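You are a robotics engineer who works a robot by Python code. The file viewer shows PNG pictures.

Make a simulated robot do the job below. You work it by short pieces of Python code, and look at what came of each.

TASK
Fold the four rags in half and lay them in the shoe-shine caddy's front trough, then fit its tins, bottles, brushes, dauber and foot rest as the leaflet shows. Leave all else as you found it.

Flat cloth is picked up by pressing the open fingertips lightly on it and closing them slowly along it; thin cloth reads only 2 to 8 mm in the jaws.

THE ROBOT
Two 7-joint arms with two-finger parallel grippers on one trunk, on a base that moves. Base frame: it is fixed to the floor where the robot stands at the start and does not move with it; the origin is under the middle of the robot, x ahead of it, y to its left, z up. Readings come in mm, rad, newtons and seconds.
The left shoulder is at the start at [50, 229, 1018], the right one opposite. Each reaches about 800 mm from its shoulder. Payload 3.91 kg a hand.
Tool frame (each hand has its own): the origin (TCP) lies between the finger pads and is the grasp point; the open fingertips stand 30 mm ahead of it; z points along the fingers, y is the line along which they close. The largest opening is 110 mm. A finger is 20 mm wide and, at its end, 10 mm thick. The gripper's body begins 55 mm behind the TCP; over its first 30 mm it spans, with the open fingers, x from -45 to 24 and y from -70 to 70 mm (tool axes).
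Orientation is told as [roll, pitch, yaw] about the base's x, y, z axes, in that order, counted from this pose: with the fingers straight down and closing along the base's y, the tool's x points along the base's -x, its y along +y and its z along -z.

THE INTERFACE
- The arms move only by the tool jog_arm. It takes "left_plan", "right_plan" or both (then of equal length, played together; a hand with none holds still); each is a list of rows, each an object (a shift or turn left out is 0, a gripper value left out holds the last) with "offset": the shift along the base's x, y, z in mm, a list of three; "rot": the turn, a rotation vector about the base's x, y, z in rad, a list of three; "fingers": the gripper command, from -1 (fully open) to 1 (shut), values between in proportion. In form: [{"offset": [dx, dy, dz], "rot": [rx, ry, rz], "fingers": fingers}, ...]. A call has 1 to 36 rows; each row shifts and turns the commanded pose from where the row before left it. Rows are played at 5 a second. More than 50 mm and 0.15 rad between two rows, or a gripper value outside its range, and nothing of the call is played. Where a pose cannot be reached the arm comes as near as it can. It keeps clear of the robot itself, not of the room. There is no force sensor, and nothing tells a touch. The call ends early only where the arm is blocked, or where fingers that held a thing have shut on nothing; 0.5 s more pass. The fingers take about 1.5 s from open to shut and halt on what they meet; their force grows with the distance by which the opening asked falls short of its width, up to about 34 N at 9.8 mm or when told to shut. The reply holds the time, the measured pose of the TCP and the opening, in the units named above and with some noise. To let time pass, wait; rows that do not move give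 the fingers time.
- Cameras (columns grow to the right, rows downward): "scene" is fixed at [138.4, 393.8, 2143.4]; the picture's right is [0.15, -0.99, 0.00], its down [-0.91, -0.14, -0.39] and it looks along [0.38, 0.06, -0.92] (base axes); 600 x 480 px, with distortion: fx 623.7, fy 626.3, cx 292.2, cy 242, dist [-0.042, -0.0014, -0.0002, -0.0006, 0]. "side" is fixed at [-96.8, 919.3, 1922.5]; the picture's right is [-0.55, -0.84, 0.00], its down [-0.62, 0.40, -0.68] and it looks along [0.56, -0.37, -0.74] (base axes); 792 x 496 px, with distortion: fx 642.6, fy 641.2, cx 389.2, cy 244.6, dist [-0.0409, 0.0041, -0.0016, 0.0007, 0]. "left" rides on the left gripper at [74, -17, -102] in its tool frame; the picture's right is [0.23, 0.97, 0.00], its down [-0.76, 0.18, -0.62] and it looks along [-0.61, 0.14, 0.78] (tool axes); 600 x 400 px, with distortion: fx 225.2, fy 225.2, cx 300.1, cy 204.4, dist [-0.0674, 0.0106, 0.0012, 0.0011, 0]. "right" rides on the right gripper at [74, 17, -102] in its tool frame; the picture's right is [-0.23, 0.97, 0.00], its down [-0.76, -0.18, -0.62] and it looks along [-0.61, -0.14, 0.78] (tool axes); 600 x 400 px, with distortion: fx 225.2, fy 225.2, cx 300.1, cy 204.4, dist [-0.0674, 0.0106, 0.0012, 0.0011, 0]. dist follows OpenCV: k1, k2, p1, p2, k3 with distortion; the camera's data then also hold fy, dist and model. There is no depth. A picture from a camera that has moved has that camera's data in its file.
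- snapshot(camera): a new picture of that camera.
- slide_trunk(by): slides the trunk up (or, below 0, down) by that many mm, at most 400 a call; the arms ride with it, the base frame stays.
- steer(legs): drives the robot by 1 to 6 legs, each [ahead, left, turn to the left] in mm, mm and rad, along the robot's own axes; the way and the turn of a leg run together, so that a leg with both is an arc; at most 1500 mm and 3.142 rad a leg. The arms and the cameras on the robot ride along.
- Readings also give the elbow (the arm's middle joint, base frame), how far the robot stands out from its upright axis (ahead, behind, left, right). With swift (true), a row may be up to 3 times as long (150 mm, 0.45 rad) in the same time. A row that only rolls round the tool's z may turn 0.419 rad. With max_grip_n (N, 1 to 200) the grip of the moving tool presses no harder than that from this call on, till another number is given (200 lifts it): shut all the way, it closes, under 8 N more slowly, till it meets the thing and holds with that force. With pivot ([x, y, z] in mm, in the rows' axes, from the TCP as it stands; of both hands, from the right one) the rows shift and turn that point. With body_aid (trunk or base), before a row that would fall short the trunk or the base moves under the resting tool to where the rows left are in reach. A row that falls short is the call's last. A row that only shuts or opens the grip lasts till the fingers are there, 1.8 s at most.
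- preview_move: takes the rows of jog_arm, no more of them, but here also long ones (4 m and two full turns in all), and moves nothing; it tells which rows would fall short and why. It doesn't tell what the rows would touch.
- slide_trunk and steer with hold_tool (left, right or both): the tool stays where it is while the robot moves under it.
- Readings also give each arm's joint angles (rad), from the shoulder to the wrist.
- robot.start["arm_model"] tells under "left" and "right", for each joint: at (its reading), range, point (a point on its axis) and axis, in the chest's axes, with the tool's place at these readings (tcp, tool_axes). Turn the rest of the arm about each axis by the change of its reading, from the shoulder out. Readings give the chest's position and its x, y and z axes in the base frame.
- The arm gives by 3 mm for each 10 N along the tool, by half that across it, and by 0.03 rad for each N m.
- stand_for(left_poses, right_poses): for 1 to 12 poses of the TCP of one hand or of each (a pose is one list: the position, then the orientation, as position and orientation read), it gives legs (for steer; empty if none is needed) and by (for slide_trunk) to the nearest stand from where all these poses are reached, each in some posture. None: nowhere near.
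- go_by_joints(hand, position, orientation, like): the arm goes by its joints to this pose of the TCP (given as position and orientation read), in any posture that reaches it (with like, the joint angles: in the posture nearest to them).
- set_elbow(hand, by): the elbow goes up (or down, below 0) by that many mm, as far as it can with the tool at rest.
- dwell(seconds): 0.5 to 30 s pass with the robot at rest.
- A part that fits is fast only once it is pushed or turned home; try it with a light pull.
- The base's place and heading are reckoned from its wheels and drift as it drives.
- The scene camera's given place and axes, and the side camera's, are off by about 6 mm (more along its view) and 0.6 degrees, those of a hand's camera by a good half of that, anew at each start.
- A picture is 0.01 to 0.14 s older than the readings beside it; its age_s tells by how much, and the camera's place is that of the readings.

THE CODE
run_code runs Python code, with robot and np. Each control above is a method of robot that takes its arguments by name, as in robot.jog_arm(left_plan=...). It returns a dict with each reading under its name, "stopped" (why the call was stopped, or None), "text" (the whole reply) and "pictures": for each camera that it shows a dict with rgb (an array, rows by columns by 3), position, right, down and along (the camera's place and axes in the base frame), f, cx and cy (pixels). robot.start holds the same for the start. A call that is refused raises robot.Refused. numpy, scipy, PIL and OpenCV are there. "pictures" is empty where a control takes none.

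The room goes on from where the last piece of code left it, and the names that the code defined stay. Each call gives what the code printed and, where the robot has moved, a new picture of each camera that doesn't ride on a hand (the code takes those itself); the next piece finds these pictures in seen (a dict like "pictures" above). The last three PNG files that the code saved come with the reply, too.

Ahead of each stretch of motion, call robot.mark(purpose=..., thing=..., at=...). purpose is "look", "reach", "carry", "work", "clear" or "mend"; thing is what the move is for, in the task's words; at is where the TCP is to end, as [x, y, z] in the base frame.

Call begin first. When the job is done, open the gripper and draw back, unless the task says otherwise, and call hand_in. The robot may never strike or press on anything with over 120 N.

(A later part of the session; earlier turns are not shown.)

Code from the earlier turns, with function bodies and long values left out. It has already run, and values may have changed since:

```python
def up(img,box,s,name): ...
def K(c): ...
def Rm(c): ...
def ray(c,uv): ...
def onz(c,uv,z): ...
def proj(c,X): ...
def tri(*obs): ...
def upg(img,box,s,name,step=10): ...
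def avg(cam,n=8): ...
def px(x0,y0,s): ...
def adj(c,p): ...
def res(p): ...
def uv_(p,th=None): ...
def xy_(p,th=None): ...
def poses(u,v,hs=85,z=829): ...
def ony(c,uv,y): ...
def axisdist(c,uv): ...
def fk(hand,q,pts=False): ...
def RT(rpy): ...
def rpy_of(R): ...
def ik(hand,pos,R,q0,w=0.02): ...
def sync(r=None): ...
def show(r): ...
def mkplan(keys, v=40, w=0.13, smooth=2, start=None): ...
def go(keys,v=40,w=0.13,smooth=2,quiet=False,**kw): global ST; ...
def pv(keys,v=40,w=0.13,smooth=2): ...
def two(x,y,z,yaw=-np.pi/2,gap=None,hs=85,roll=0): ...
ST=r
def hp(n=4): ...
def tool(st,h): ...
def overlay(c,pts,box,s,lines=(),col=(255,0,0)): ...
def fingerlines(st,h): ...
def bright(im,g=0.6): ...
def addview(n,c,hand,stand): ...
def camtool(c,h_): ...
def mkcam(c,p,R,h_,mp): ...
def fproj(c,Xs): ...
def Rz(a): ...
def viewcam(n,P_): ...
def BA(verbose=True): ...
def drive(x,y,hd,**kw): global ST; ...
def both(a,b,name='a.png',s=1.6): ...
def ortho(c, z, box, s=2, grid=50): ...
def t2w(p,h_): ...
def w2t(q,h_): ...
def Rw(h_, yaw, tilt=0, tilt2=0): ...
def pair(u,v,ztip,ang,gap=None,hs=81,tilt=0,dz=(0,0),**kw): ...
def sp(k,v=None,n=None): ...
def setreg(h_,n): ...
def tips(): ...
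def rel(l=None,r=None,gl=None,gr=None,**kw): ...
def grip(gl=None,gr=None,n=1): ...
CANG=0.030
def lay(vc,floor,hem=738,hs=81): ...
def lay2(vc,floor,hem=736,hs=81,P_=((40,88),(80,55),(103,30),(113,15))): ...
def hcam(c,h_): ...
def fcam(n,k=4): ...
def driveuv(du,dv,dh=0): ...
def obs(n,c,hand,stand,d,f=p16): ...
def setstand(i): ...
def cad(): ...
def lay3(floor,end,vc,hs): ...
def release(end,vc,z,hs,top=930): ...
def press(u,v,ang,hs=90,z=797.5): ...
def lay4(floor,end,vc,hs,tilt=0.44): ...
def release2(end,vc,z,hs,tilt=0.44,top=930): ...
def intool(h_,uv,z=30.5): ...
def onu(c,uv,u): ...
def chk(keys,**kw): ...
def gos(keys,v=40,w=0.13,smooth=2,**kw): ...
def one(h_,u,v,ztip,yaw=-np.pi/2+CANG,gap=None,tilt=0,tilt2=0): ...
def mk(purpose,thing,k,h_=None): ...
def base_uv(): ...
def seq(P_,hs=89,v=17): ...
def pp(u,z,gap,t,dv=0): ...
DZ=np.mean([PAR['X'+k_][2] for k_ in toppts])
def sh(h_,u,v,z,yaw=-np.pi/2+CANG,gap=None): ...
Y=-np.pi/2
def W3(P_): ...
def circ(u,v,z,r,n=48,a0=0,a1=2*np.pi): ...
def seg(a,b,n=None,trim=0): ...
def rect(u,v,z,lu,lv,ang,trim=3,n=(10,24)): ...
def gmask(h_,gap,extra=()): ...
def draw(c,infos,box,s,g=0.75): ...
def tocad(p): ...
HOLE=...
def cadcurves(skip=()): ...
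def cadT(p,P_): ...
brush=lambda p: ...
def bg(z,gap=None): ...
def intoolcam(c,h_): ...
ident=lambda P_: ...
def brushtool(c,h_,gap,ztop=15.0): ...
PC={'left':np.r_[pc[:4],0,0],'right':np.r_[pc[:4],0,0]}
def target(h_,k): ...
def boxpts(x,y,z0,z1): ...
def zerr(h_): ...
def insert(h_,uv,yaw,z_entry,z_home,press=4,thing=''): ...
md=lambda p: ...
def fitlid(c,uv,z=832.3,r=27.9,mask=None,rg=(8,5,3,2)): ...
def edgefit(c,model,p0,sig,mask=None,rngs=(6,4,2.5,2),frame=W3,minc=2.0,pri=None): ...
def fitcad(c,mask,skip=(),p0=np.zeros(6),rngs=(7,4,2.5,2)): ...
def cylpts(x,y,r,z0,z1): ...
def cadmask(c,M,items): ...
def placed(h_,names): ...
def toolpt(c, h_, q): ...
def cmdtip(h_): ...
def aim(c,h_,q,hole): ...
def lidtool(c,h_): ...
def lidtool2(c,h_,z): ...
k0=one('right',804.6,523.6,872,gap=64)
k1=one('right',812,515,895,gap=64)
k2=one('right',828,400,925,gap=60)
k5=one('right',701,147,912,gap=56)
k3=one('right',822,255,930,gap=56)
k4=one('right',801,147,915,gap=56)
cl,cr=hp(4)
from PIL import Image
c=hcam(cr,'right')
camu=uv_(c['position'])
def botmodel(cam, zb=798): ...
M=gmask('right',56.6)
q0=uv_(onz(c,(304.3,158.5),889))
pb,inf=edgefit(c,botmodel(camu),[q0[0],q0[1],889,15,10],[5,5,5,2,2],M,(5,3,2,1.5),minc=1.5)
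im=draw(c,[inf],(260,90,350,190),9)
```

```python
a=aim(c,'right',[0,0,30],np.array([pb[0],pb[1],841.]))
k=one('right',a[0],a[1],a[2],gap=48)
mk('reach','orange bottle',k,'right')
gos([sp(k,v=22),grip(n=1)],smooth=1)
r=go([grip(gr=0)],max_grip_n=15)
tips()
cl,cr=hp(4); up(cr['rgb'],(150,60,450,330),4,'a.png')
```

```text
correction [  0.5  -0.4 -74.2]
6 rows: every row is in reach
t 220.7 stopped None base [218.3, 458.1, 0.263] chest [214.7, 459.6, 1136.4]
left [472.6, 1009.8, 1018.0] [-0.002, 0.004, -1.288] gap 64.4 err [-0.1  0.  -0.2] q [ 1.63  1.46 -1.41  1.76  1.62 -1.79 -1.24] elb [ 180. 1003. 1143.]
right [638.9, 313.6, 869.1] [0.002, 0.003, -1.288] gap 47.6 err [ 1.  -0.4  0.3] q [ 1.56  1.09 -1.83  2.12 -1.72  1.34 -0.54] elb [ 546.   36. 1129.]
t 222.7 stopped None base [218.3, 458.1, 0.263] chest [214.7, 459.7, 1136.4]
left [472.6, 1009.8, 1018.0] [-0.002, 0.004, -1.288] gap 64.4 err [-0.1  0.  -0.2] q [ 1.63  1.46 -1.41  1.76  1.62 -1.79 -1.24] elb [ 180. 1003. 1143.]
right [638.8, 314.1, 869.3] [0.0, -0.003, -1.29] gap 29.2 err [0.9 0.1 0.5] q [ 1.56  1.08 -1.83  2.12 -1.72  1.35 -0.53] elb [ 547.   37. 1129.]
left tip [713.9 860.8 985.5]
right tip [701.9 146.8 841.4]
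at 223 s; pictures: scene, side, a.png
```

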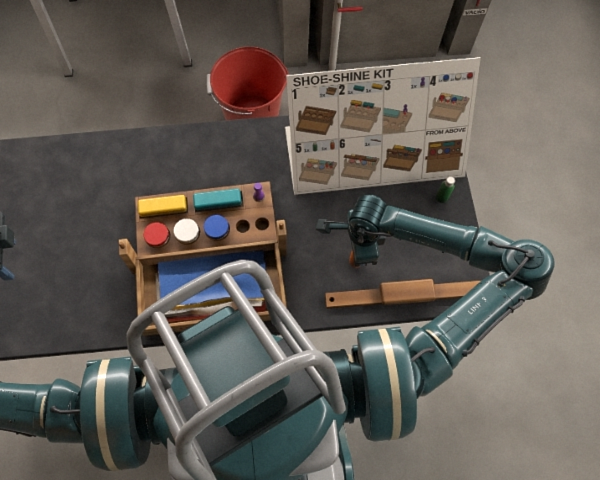

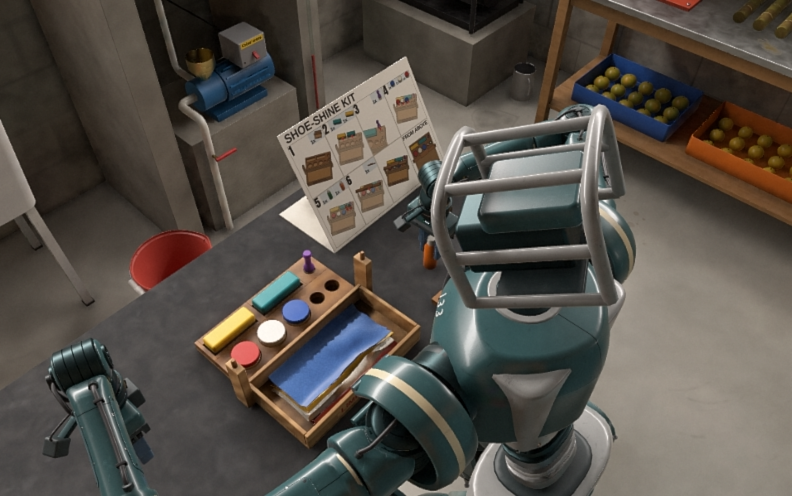

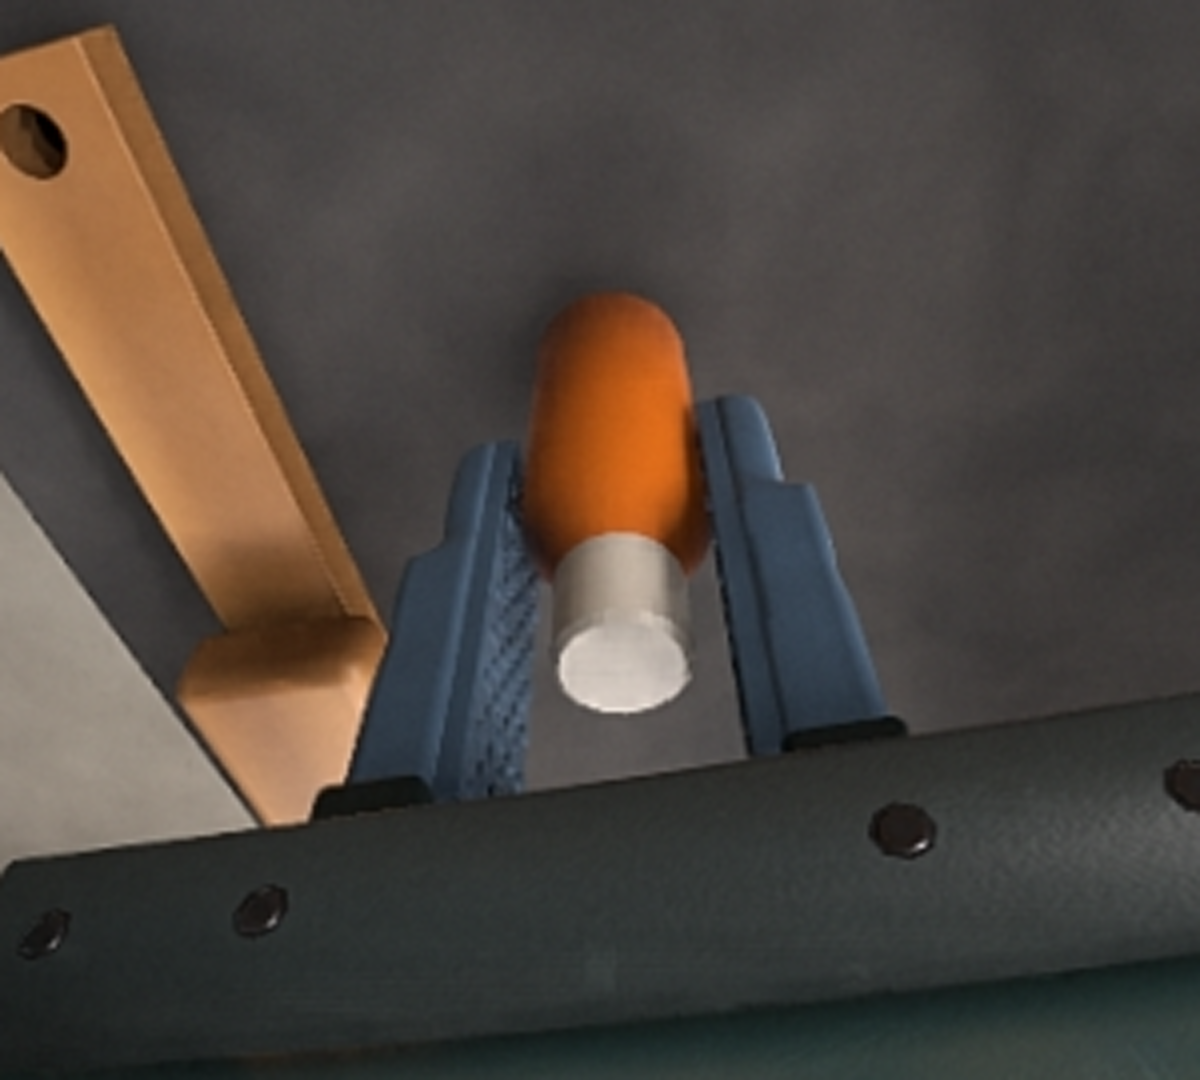

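```python
ident_=lambda P:P
def botintool(cr,zfoot,mask=None,p0=None):
    c=intoolcam(cr,'right'); cam=c['position']
    def m(p):
        x,y,zf,r,xt,yt,rc,L=p
        ang=np.arctan2(cam[1]-y,cam[0]-x); D=np.hypot(cam[1]-y,cam[0]-x); da=np.arccos(r/D)
        out=[circ(xt,yt,zf-L,rc,36),circ(x,y,zf-0.5,r,30,ang-da,ang+da)]
        for s in (-1,1):
            dx,dy=r*np.cos(ang+s*da),r*np.sin(ang+s*da); f=lambda t:(x+(xt-x)*t/L+dx,y+(yt-y)*t/L+dy,zf-t)
            out.append(seg(f(4),f(28),10))
        return out
    p0=[0,0,zfoot,14.9,0,0,9.2,91.2] if p0 is None else p0
    p,inf=edgefit(c,m,p0,[3,3,0.7,0.5,3,3,0.5,1.0],mask,(4,2.5,2,1.5),frame=ident_,minc=1.0)
    return p,inf,c
qb,inf,ci=botintool(cr,30+841.3-798)
print(qb,inf['n'],inf['med'])
im=draw(ci,[inf],(250,110,360,250),7); (Image.fromarray(im) if isinstance(im,np.ndarray) else im).save('b.png')
b1=cadT(PC['right'],np.array([[*HOLE['b1'],DZ]]))[0]; print(b1)
kh=one('right',b1[0],b1[1],878)
mk('carry','orange bottle',one('right',b1[0],b1[1],849),'right')
gos([sp(one('right',a[0]+2,a[1],870),v=20),one('right',770,185,900),one('right',818,250,908),one('right',818,350,905),one('right',b1[0]+1,b1[1]-3,892),sp(kh,v=14)],v=40)
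tips()
cl,cr=hp(4); up(cr['rgb'],(100,0,500,300),3.5,'a.png')
```

```text
[-0.07514279 -0.73441516 73.34390885 15.08440599 -1.70837021 -0.01676208  8.48824214 90.97478449] 85 0.16
[808.25482689 397.17943677 823.80336303]
17 rows: every row is in reach
t 226.5 stopped None base [218.3, 458.1, 0.263] chest [214.7, 459.6, 1136.5]
left [472.6, 1009.8, 1018.0] [-0.002, 0.004, -1.288] gap 64.4 err [-0.1  0.  -0.2] q [ 1.63  1.46 -1.41  1.76  1.62 -1.79 -1.24] elb [ 179. 1003. 1143.]
right [679.5, 583.0, 905.4] [0.002, -0.002, -1.29] gap 29.2 err [ 0.5 -0.1 -0.5] q [ 1.59  0.2  -1.73  1.42 -1.53  1.42 -0.38] elb [ 630.  290. 1139.]
left tip [713.9 860.8 985.5]
right tip [808.8 396.9 877.5]
at 227 s; pictures: scene, side, b.png, a.png
```

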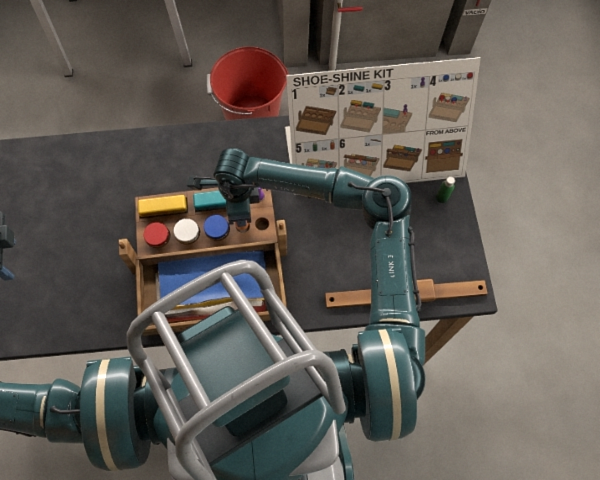

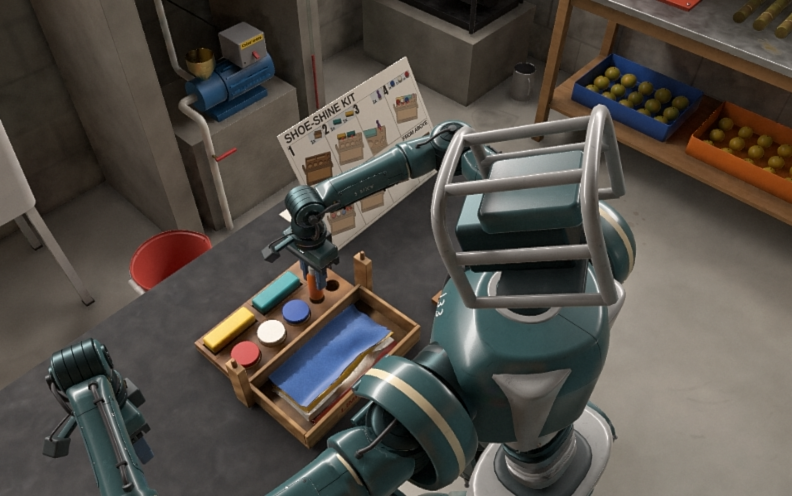

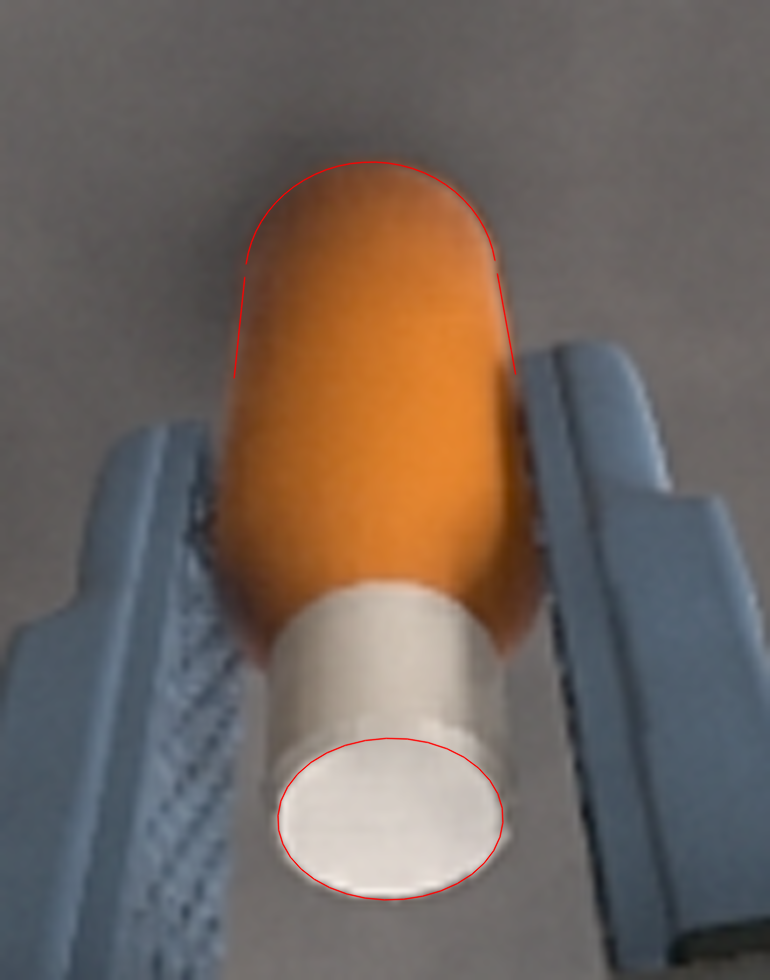

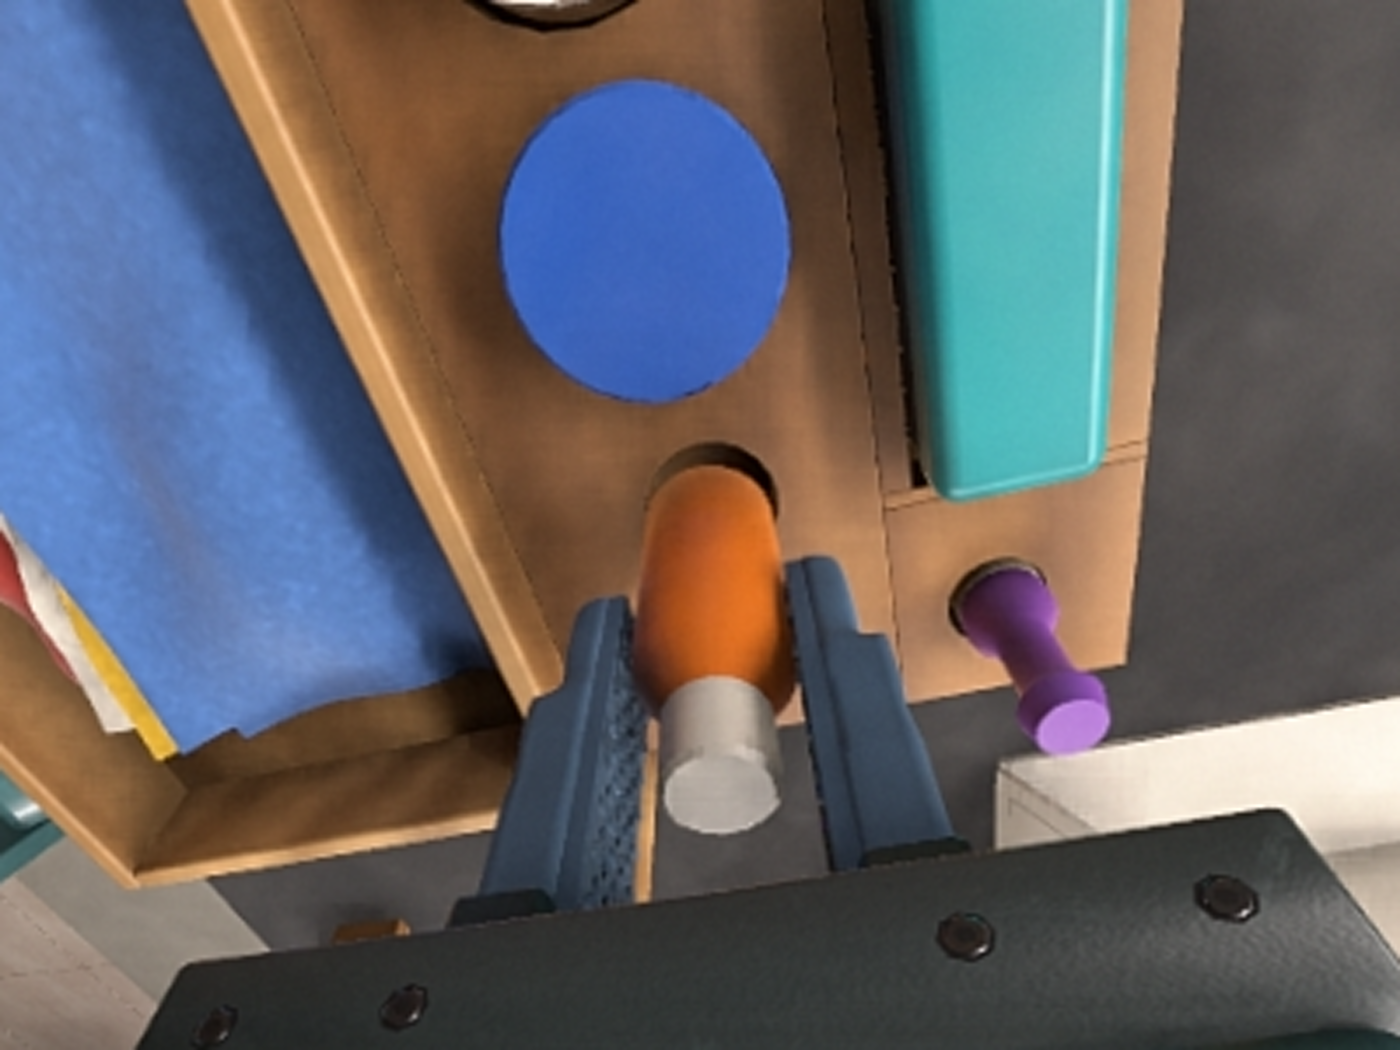

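```python
c=hcam(cr,'right')
qb2,inf2,ci=botintool(cr,73.3,p0=qb); print(qb2,inf2['n'],inf2['med'])
M=gmask('right',29.2,[cylpts(0,0,15.5,-19,73.5)])
M=cadmask(c,M,placed('right',['t1','t2','t3','s1','s2','d']))
pc,inf=fitcad(c,M,skip=(),p0=PC['right']); print(pc,inf['n'],inf['med'])
hb=cadT(pc,np.array([[*HOLE['b1'],DZ]]))[0]; print(hb)
ph,infh=edgefit(c,lambda p:[circ(p[0],p[1],hb[2],p[2],72)],[hb[0],hb[1],16.35],[3,3,0.3],gmask('right',29.2,[cylpts(0,0,14.5,-19,72.5)]),(2.5,2,1.5),minc=1.5); print(ph,infh['n'],infh['med'])
print('foot',toolpt(c,'right',[qb[0],qb[1],qb[2]]))
im=draw(c,[inf],(100,0,500,300),3.5); (Image.fromarray(im) if isinstance(im,np.ndarray) else im).save('a.png')
im=draw(c,[infh],(270,110,340,170),12); (Image.fromarray(im) if isinstance(im,np.ndarray) else im).save('b.png')
```

```text
[ 0.20344645 -0.46620659 73.38506248 14.97233618 -1.84002773  0.02016551  8.48469115 90.9068856 ] 84 0.17
[-1.99337603  1.58902499  0.26011249 -0.00068298  0.00006889  0.00004459] 31 0.14
[807.8192701  397.88632322 823.67607284]
[807.83086961 397.89242225  16.27481072] 29 0.08
foot [807.38966473 397.87335579 834.47463209]
at 227 s; pictures: a.png, b.png
```

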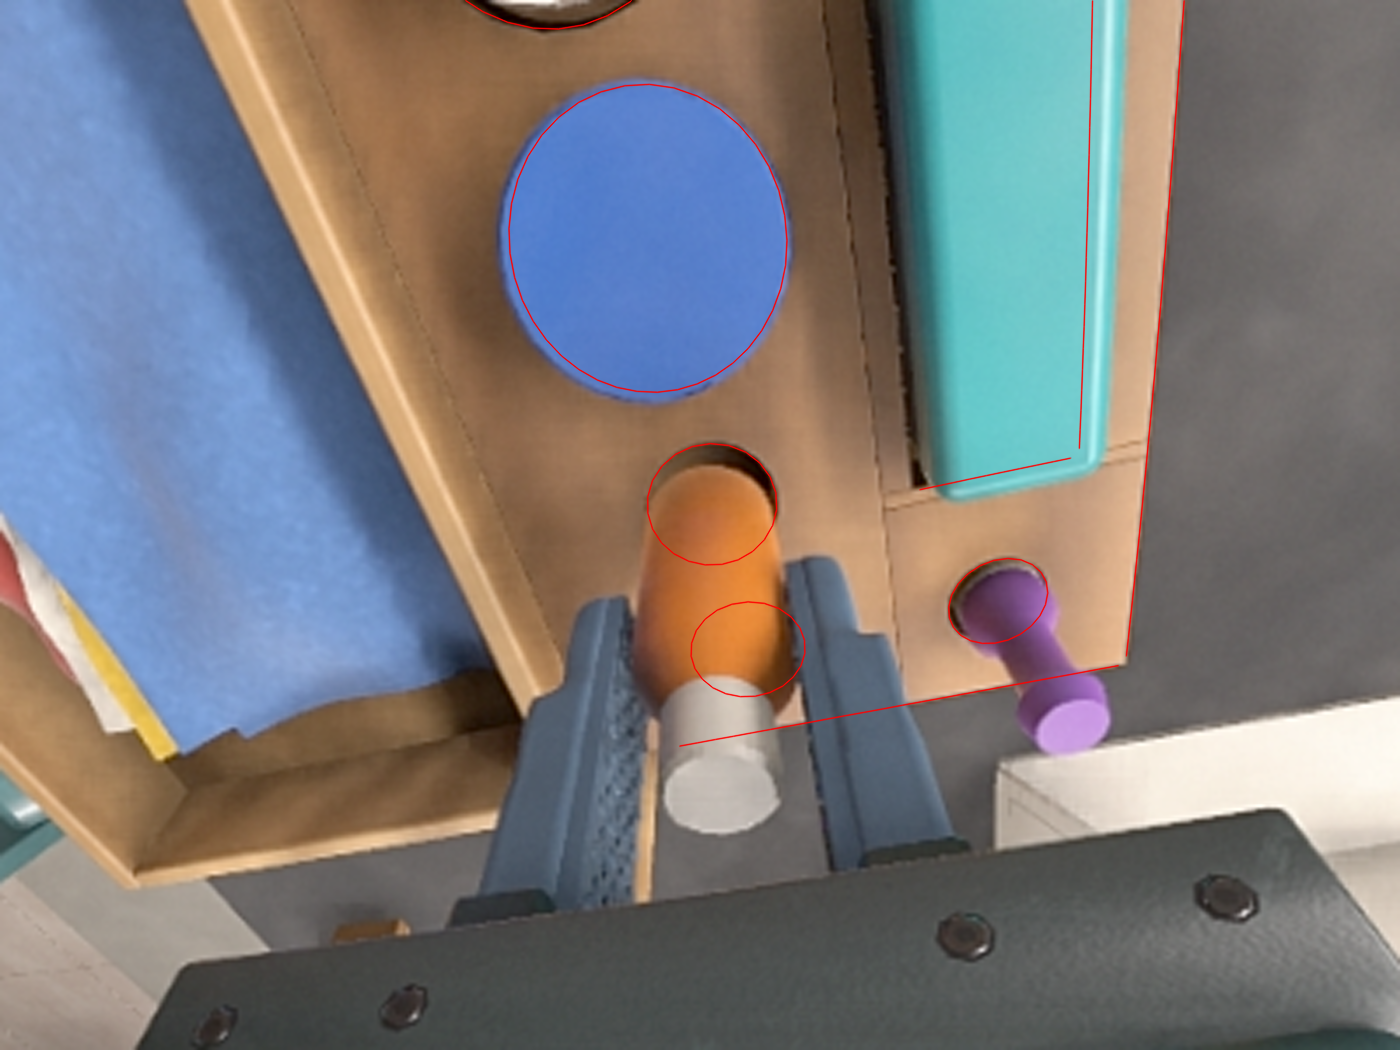

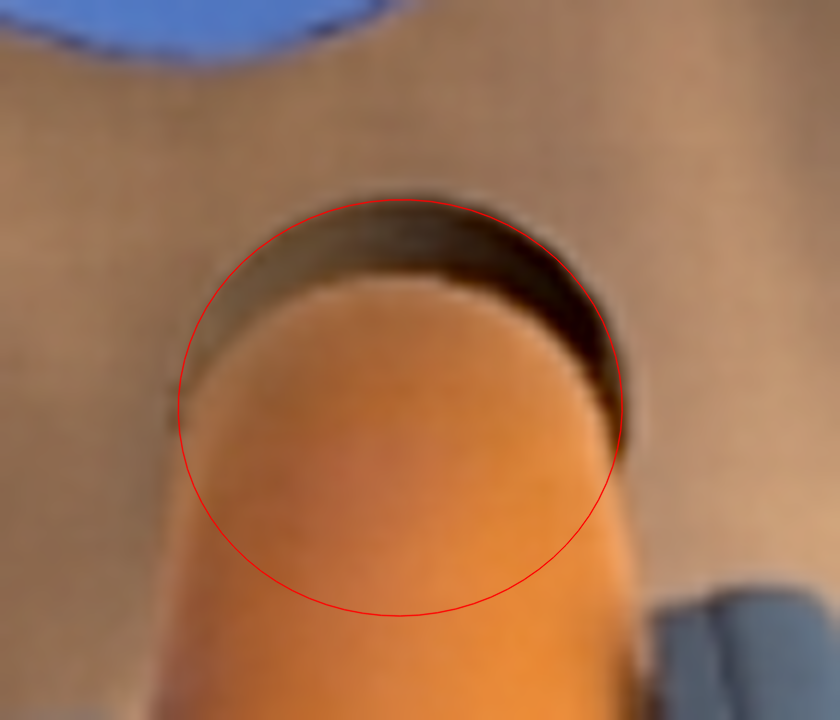

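```python
PC['right']=np.r_[pc[:4],0,0]
qm=(qb+qb2)/2
a=aim(c,'right',qm[:3],hb); print(a)
ok=insert('right',a,Y+CANG,a[2],a[2]-17.7,press=2)
print(ok,zerr('right'))
```

```text
correction [  0.3  -0.1 -10.8]
[808.55331522 397.05032507 867.22223007]
4 rows: every row is in reach
t 227.7 stopped None base [218.3, 458.1, 0.263] chest [214.7, 459.7, 1136.5]
left [472.6, 1009.8, 1018.0] [-0.002, 0.004, -1.288] gap 64.4 err [-0.1  0.  -0.2] q [ 1.63  1.46 -1.41  1.76  1.62 -1.79 -1.24] elb [ 179. 1003. 1143.]
right [680.1, 583.5, 890.2] [0.002, 0.0, -1.288] gap 29.2 err [ 0.8  0.5 -0.4] q [ 1.56  0.19 -1.74  1.4  -1.55  1.4  -0.38] elb [ 630.  291. 1131.]
5 rows: every row is in reach
t 229.0 stopped None base [218.3, 458.1, 0.263] chest [214.7, 459.7, 1136.5]
left [472.6, 1009.8, 1018.0] [-0.002, 0.004, -1.288] gap 64.4 err [-0.1  0.  -0.2] q [ 1.63  1.46 -1.41  1.76  1.62 -1.79 -1.24] elb [ 179. 1003. 1143.]
right [680.2, 582.9, 876.0] [0.004, 0.0, -1.288] gap 29.2 err [ 0.9 -0.1  0.6] q [ 1.54  0.19 -1.76  1.4  -1.57  1.38 -0.39] elb [ 629.  292. 1124.]
left tip [713.9 860.8 985.5]
right tip [809.5 396.7 848.1]
True 0.6193869887999881
at 229 s; pictures: scene, side
```

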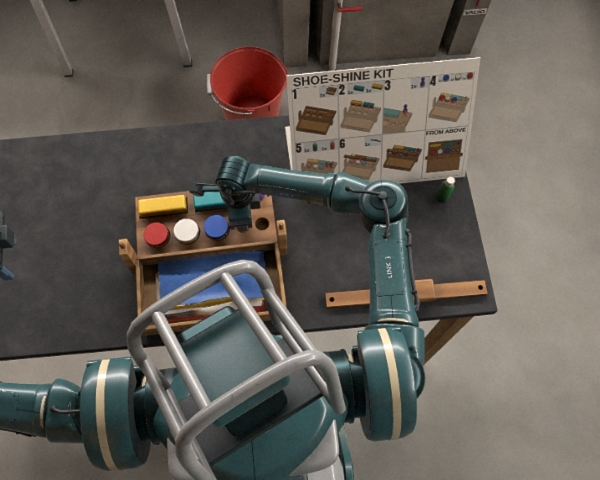

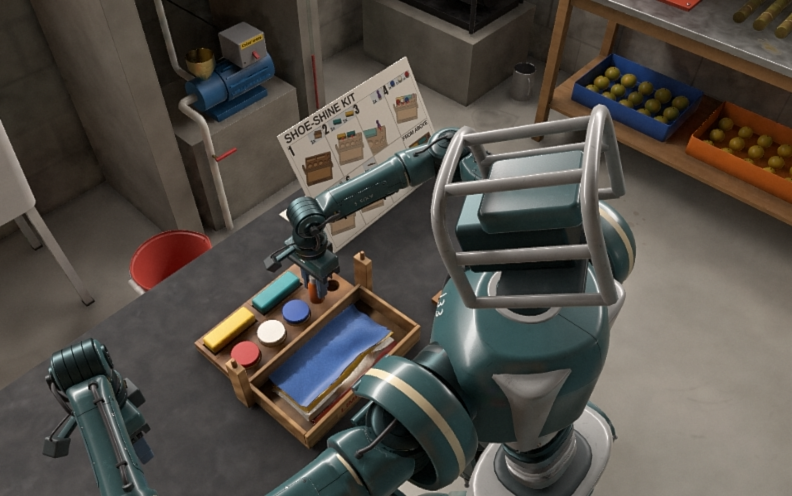

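```python
YG=Y-0.60
k0=one('right',808.6,397,912,gap=50)
mk('clear','orange bottle',k0,'right')
go([grip(gr=48)],quiet=True)
k1=one('right',815,370,928,gap=52)
k2=one('right',822,250,930,Y-0.15,gap=56)
k3=one('right',838,-50,928,YG,gap=56)
k4=one('right',843,-82,915,YG,gap=56)
mk('reach','green bottle',k4,'right')
r=gos([sp(k0,v=25),k1,k2,k3,sp(k4,v=25)],v=45)
tips()
cl,cr=hp(4)
Image.fromarray(cr['rgb'].astype(np.uint8)).resize((1500,1000),Image.LANCZOS).save('a.png')
```

```text
18 rows: every row is in reach
t 234.0 stopped None base [218.3, 458.1, 0.263] chest [214.7, 459.7, 1136.1]
left [472.6, 1009.8, 1018.0] [-0.002, 0.004, -1.288] gap 64.4 err [-0.1  0.  -0.2] q [ 1.64  1.46 -1.41  1.76  1.62 -1.79 -1.24] elb [ 180. 1003. 1143.]
right [834.0, 128.6, 943.4] [-0.004, -0.002, -1.918] gap 56.6 err [1.2 0.7 0.5] q [ 1.66  1.07 -1.73  1.19 -1.5   1.52 -0.85] elb [ 548.   39. 1149.]
left tip [713.9 860.8 985.5]
right tip [844.2 -81.6 915.5]
at 234 s; pictures: scene, side, a.png
```

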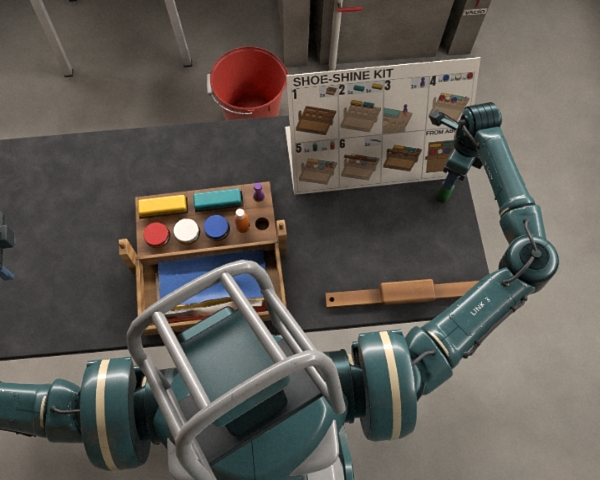

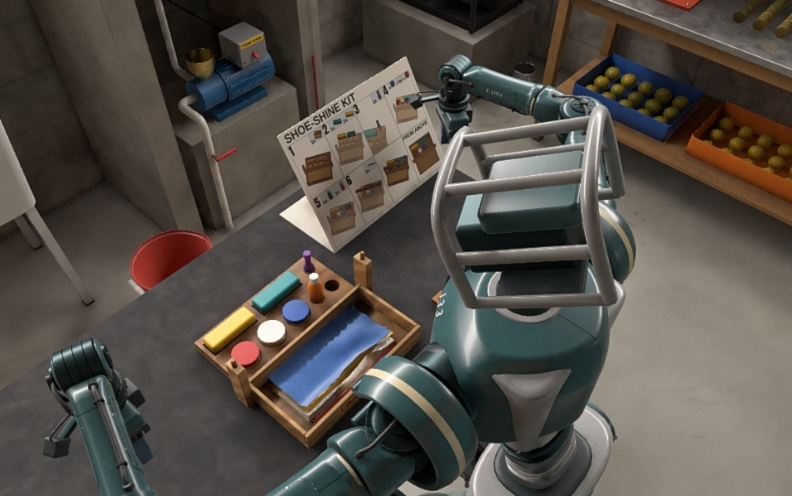

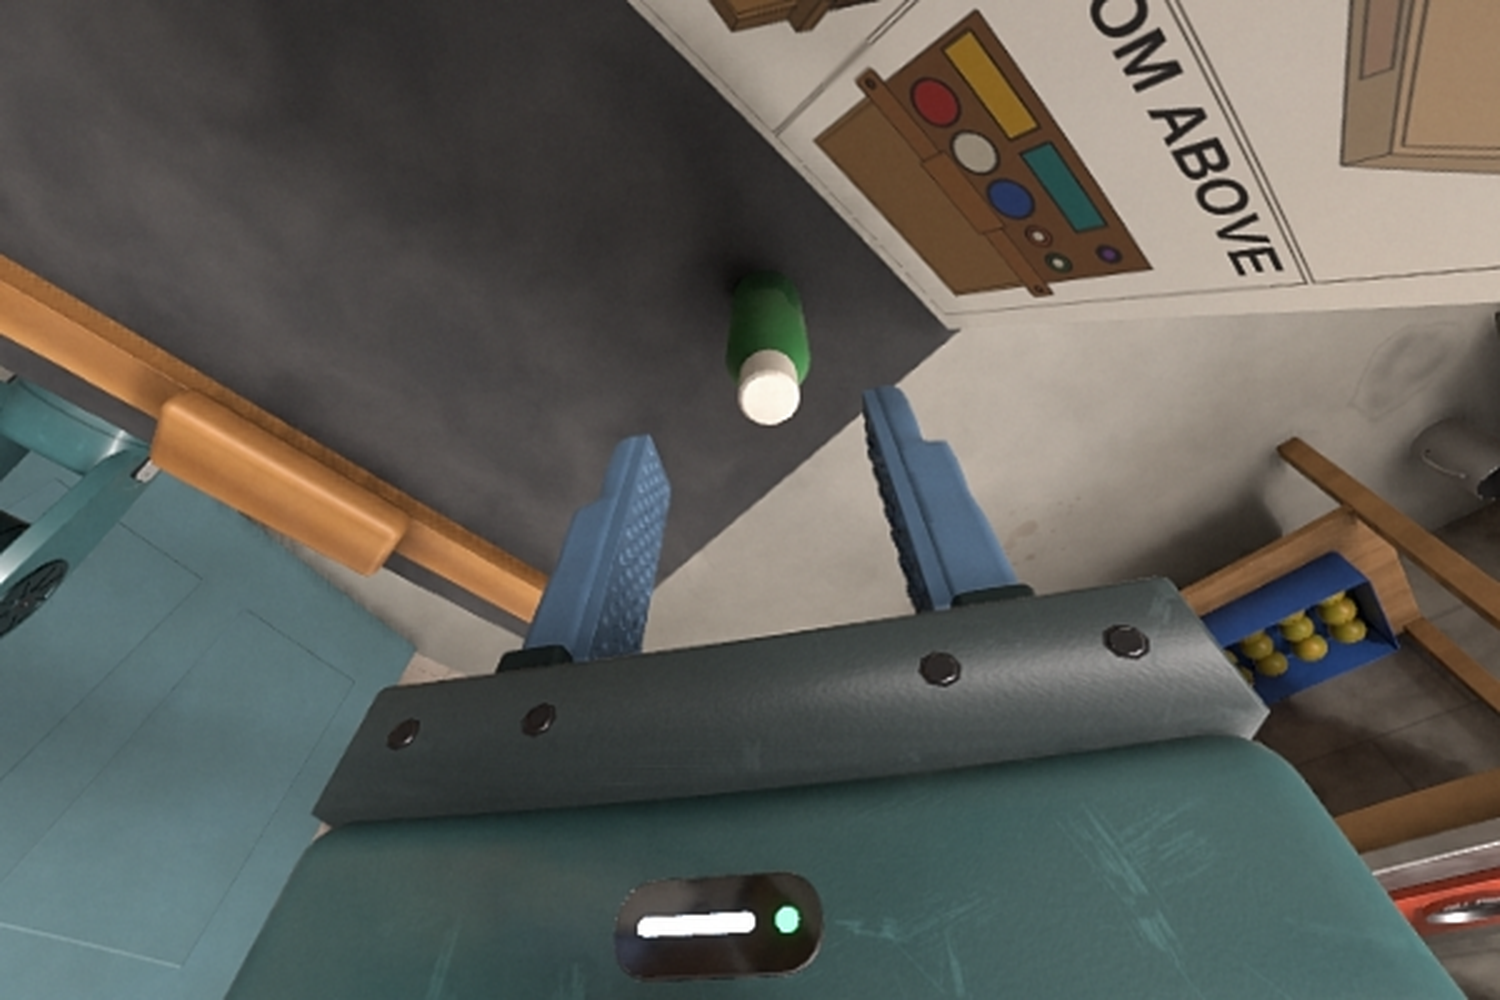

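```python
c=hcam(cr,'right'); camu=uv_(c['position'])
q0=uv_(onz(c,(307.3,158.0),889)); print(q0)
pb,inf=edgefit(c,botmodel(camu),[q0[0],q0[1],889,15,9.2],[4,4,1.5,0.7,1],gmask('right',56.6),(4,3,2,1.5),minc=1.0)
print(pb,inf['n'],inf['med'])
im=draw(c,[inf],(260,90,350,190),9,0.6)
(Image.fromarray(im) if isinstance(im,np.ndarray) else im).save('a.png')
print(toolpt(c,'right',[0,0,30]),cmdtip('right'))
CG_hover=cr
```

```text
[845.86016112 -82.66022317 889.        ]
[845.02109324 -83.81144753 887.87865511  14.92115612   9.44084447] 92 0.17
[843.56083687 -80.69031503 915.72052455] [843. -82. 915.]
at 234 s; pictures: a.png
```

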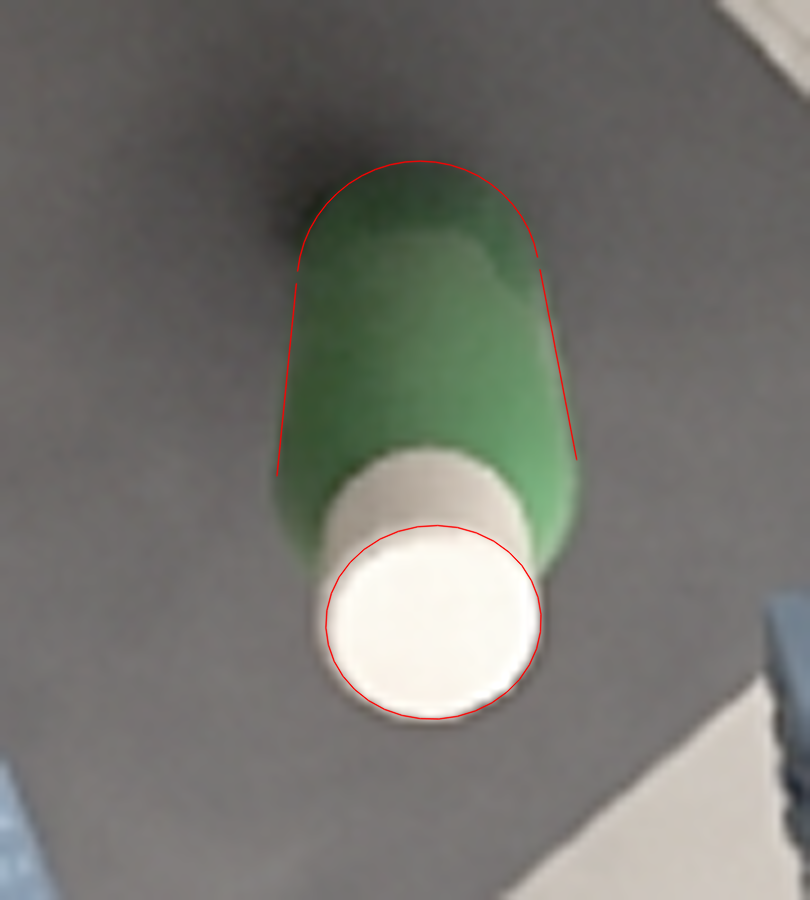

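```python
a=aim(c,'right',[0,0,30],np.array([pb[0],pb[1]+0.3,845.]))
k=one('right',a[0],a[1],a[2],YG,gap=48)
mk('reach','green bottle',k,'right')
gos([sp(k,v=22),grip(n=1)],smooth=1)
r=go([grip(gr=0)],max_grip_n=15)
tips()
cl,cr=hp(4)
zpick=toolpt(hcam(cr,'right'),'right',[0,0,30])[2]; print(zpick)
qb,inf,ci=botintool(cr,30+zpick-798)
print(qb,inf['n'],inf['med'])
im=draw(ci,[inf],(250,110,360,250),7); (Image.fromarray(im) if isinstance(im,np.ndarray) else im).save('b.png')
```

```text
correction [  1.5  -2.8 -70.7]
6 rows: every row is in reach
t 235.4 stopped None base [218.3, 458.1, 0.263] chest [214.7, 459.7, 1136.1]
left [472.6, 1009.8, 1018.0] [-0.002, 0.004, -1.288] gap 64.4 err [-0.1  0.  -0.2] q [ 1.64  1.46 -1.41  1.76  1.62 -1.79 -1.24] elb [ 180. 1003. 1143.]
right [835.7, 125.7, 872.3] [0.002, 0.002, -1.918] gap 48.4 err [0.8 0.2 0.2] q [ 1.52  1.05 -1.74  1.15 -1.5   1.36 -0.87] elb [ 552.   44. 1124.]
t 237.4 stopped None base [218.3, 458.1, 0.263] chest [214.7, 459.7, 1136.1]
left [472.6, 1009.8, 1018.0] [-0.002, 0.004, -1.288] gap 64.4 err [-0.1  0.  -0.2] q [ 1.64  1.46 -1.41  1.76  1.62 -1.79 -1.24] elb [ 180. 1003. 1143.]
right [835.7, 125.8, 872.4] [0.002, 0.002, -1.918] gap 29.2 err [0.8 0.3 0.3] q [ 1.52  1.05 -1.74  1.15 -1.5   1.36 -0.87] elb [ 552.   44. 1124.]
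left tip [713.9 860.8 985.5]
right tip [845.4 -84.7 844.5]
844.7096625706132
[-0.154437   -0.52072123 76.72607713 14.85220426  1.02190268  0.25224785  9.42455693 91.14991862] 84 0.18
at 237 s; pictures: scene, side, b.png
```

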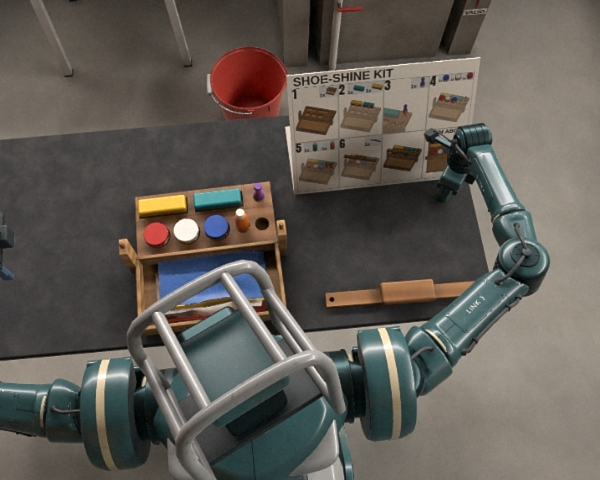

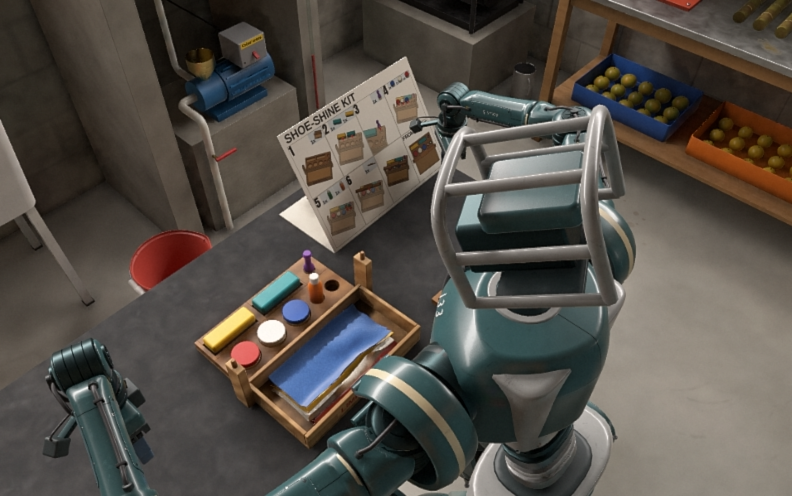

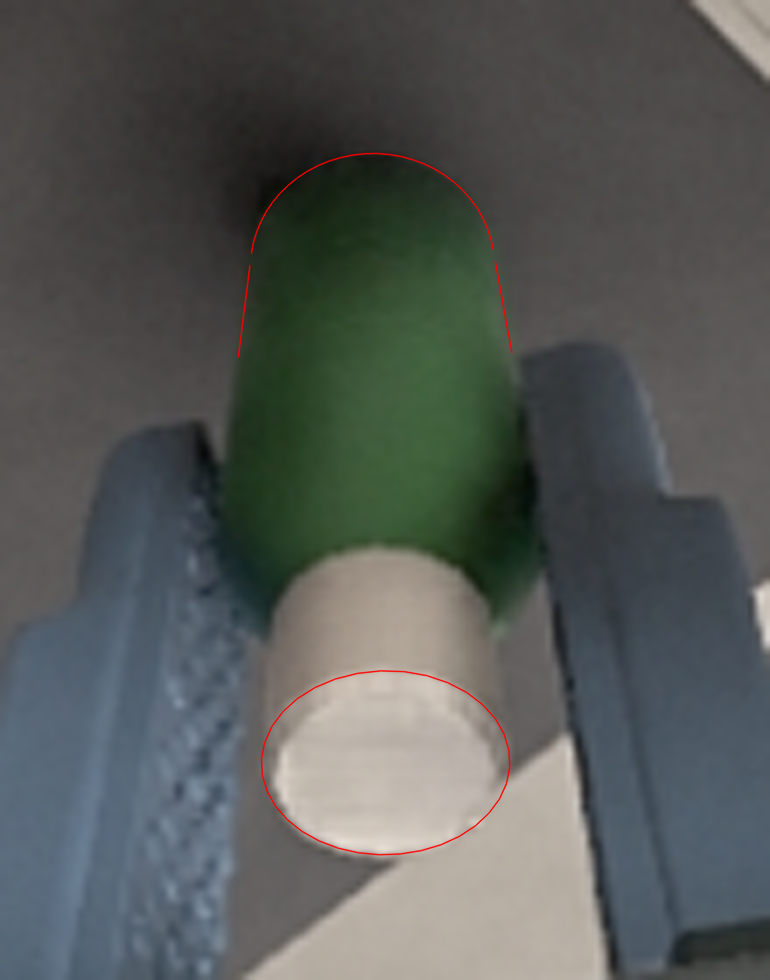

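```python
b2=cadT(PC['right'],np.array([[*HOLE['b2'],DZ]]))[0]; print(b2)
kh=one('right',b2[0]+0.3,b2[1]-0.8,881,YG)
mk('carry','green bottle',one('right',b2[0],b2[1],852,YG),'right')
gos([sp(one('right',a[0]-2,a[1]+2,872,YG),v=20),one('right',830,0,905,YG),one('right',821,250,912,YG),one('right',818,320,908,YG),one('right',b2[0]+2,b2[1]-5,895,YG),sp(kh,v=14)],v=42)
tips()
cl,cr=hp(4)
c=hcam(cr,'right')
qb2,inf2,ci=botintool(cr,76.7,p0=qb); print(qb2,inf2['n'],inf2['med'])
M=gmask('right',29.2,[cylpts(0,0,15.5,-16,77)])
M=cadmask(c,M,placed('right',['t1','t2','t3','s1','s2','d','b1']))
pc,inf=fitcad(c,M,skip=(),p0=PC['right']); print(pc,inf['n'],inf['med'])
hb=cadT(pc,np.array([[*HOLE['b2'],DZ]]))[0]; print(hb)
ph,infh=edgefit(c,lambda p:[circ(p[0],p[1],hb[2],p[2],72)],[hb[0],hb[1],16.35],[3,3,0.3],gmask('right',29.2,[cylpts(0,0,14.5,-16,76)]),(2.5,2,1.5),minc=1.5); print(ph,infh['n'],infh['med'])
print('foot',toolpt(c,'right',qb[:3]))
im=draw(c,[inf],(100,0,500,300),3.5); (Image.fromarray(im) if isinstance(im,np.ndarray) else im).save('a.png')
im=draw(c,[infh],(270,110,340,170),12); (Image.fromarray(im) if isinstance(im,np.ndarray) else im).save('b.png')
```

```text
[809.18853602 352.88537724 823.68505908]
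18 rows: every row is in reach
t 241.3 stopped None base [218.3, 458.1, 0.263] chest [214.9, 459.7, 1135.0]
left [472.7, 1009.8, 1018.0] [-0.002, 0.004, -1.288] gap 64.4 err [ 0.   0.  -0.2] q [ 1.64  1.46 -1.41  1.76  1.62 -1.79 -1.24] elb [ 180. 1003. 1142.]
right [693.1, 540.2, 909.0] [-0.003, 0.0, -1.918] gap 29.2 err [1.6 0.5 0.1] q [ 1.61  0.33 -1.73  1.51 -1.52  1.42  0.21] elb [ 632.  249. 1142.]
left tip [714.  860.8 985.5]
right tip [811.1 352.2 881.1]
[-0.06300425 -0.22638894 76.72892127 14.86575033  0.98113086  0.26530241  9.51423208 91.10308114] 86 0.16
[-2.60379614  1.7974625   0.16484584 -0.00127545 -0.00023355  0.00002869] 26 0.08
[808.47567428 353.09072038 823.63002538]
[808.61201131 353.13173418  16.2456014 ] 30 0.14
foot [809.50443159 353.32843586 834.61982887]
at 241 s; pictures: scene, side, a.png, b.png
```

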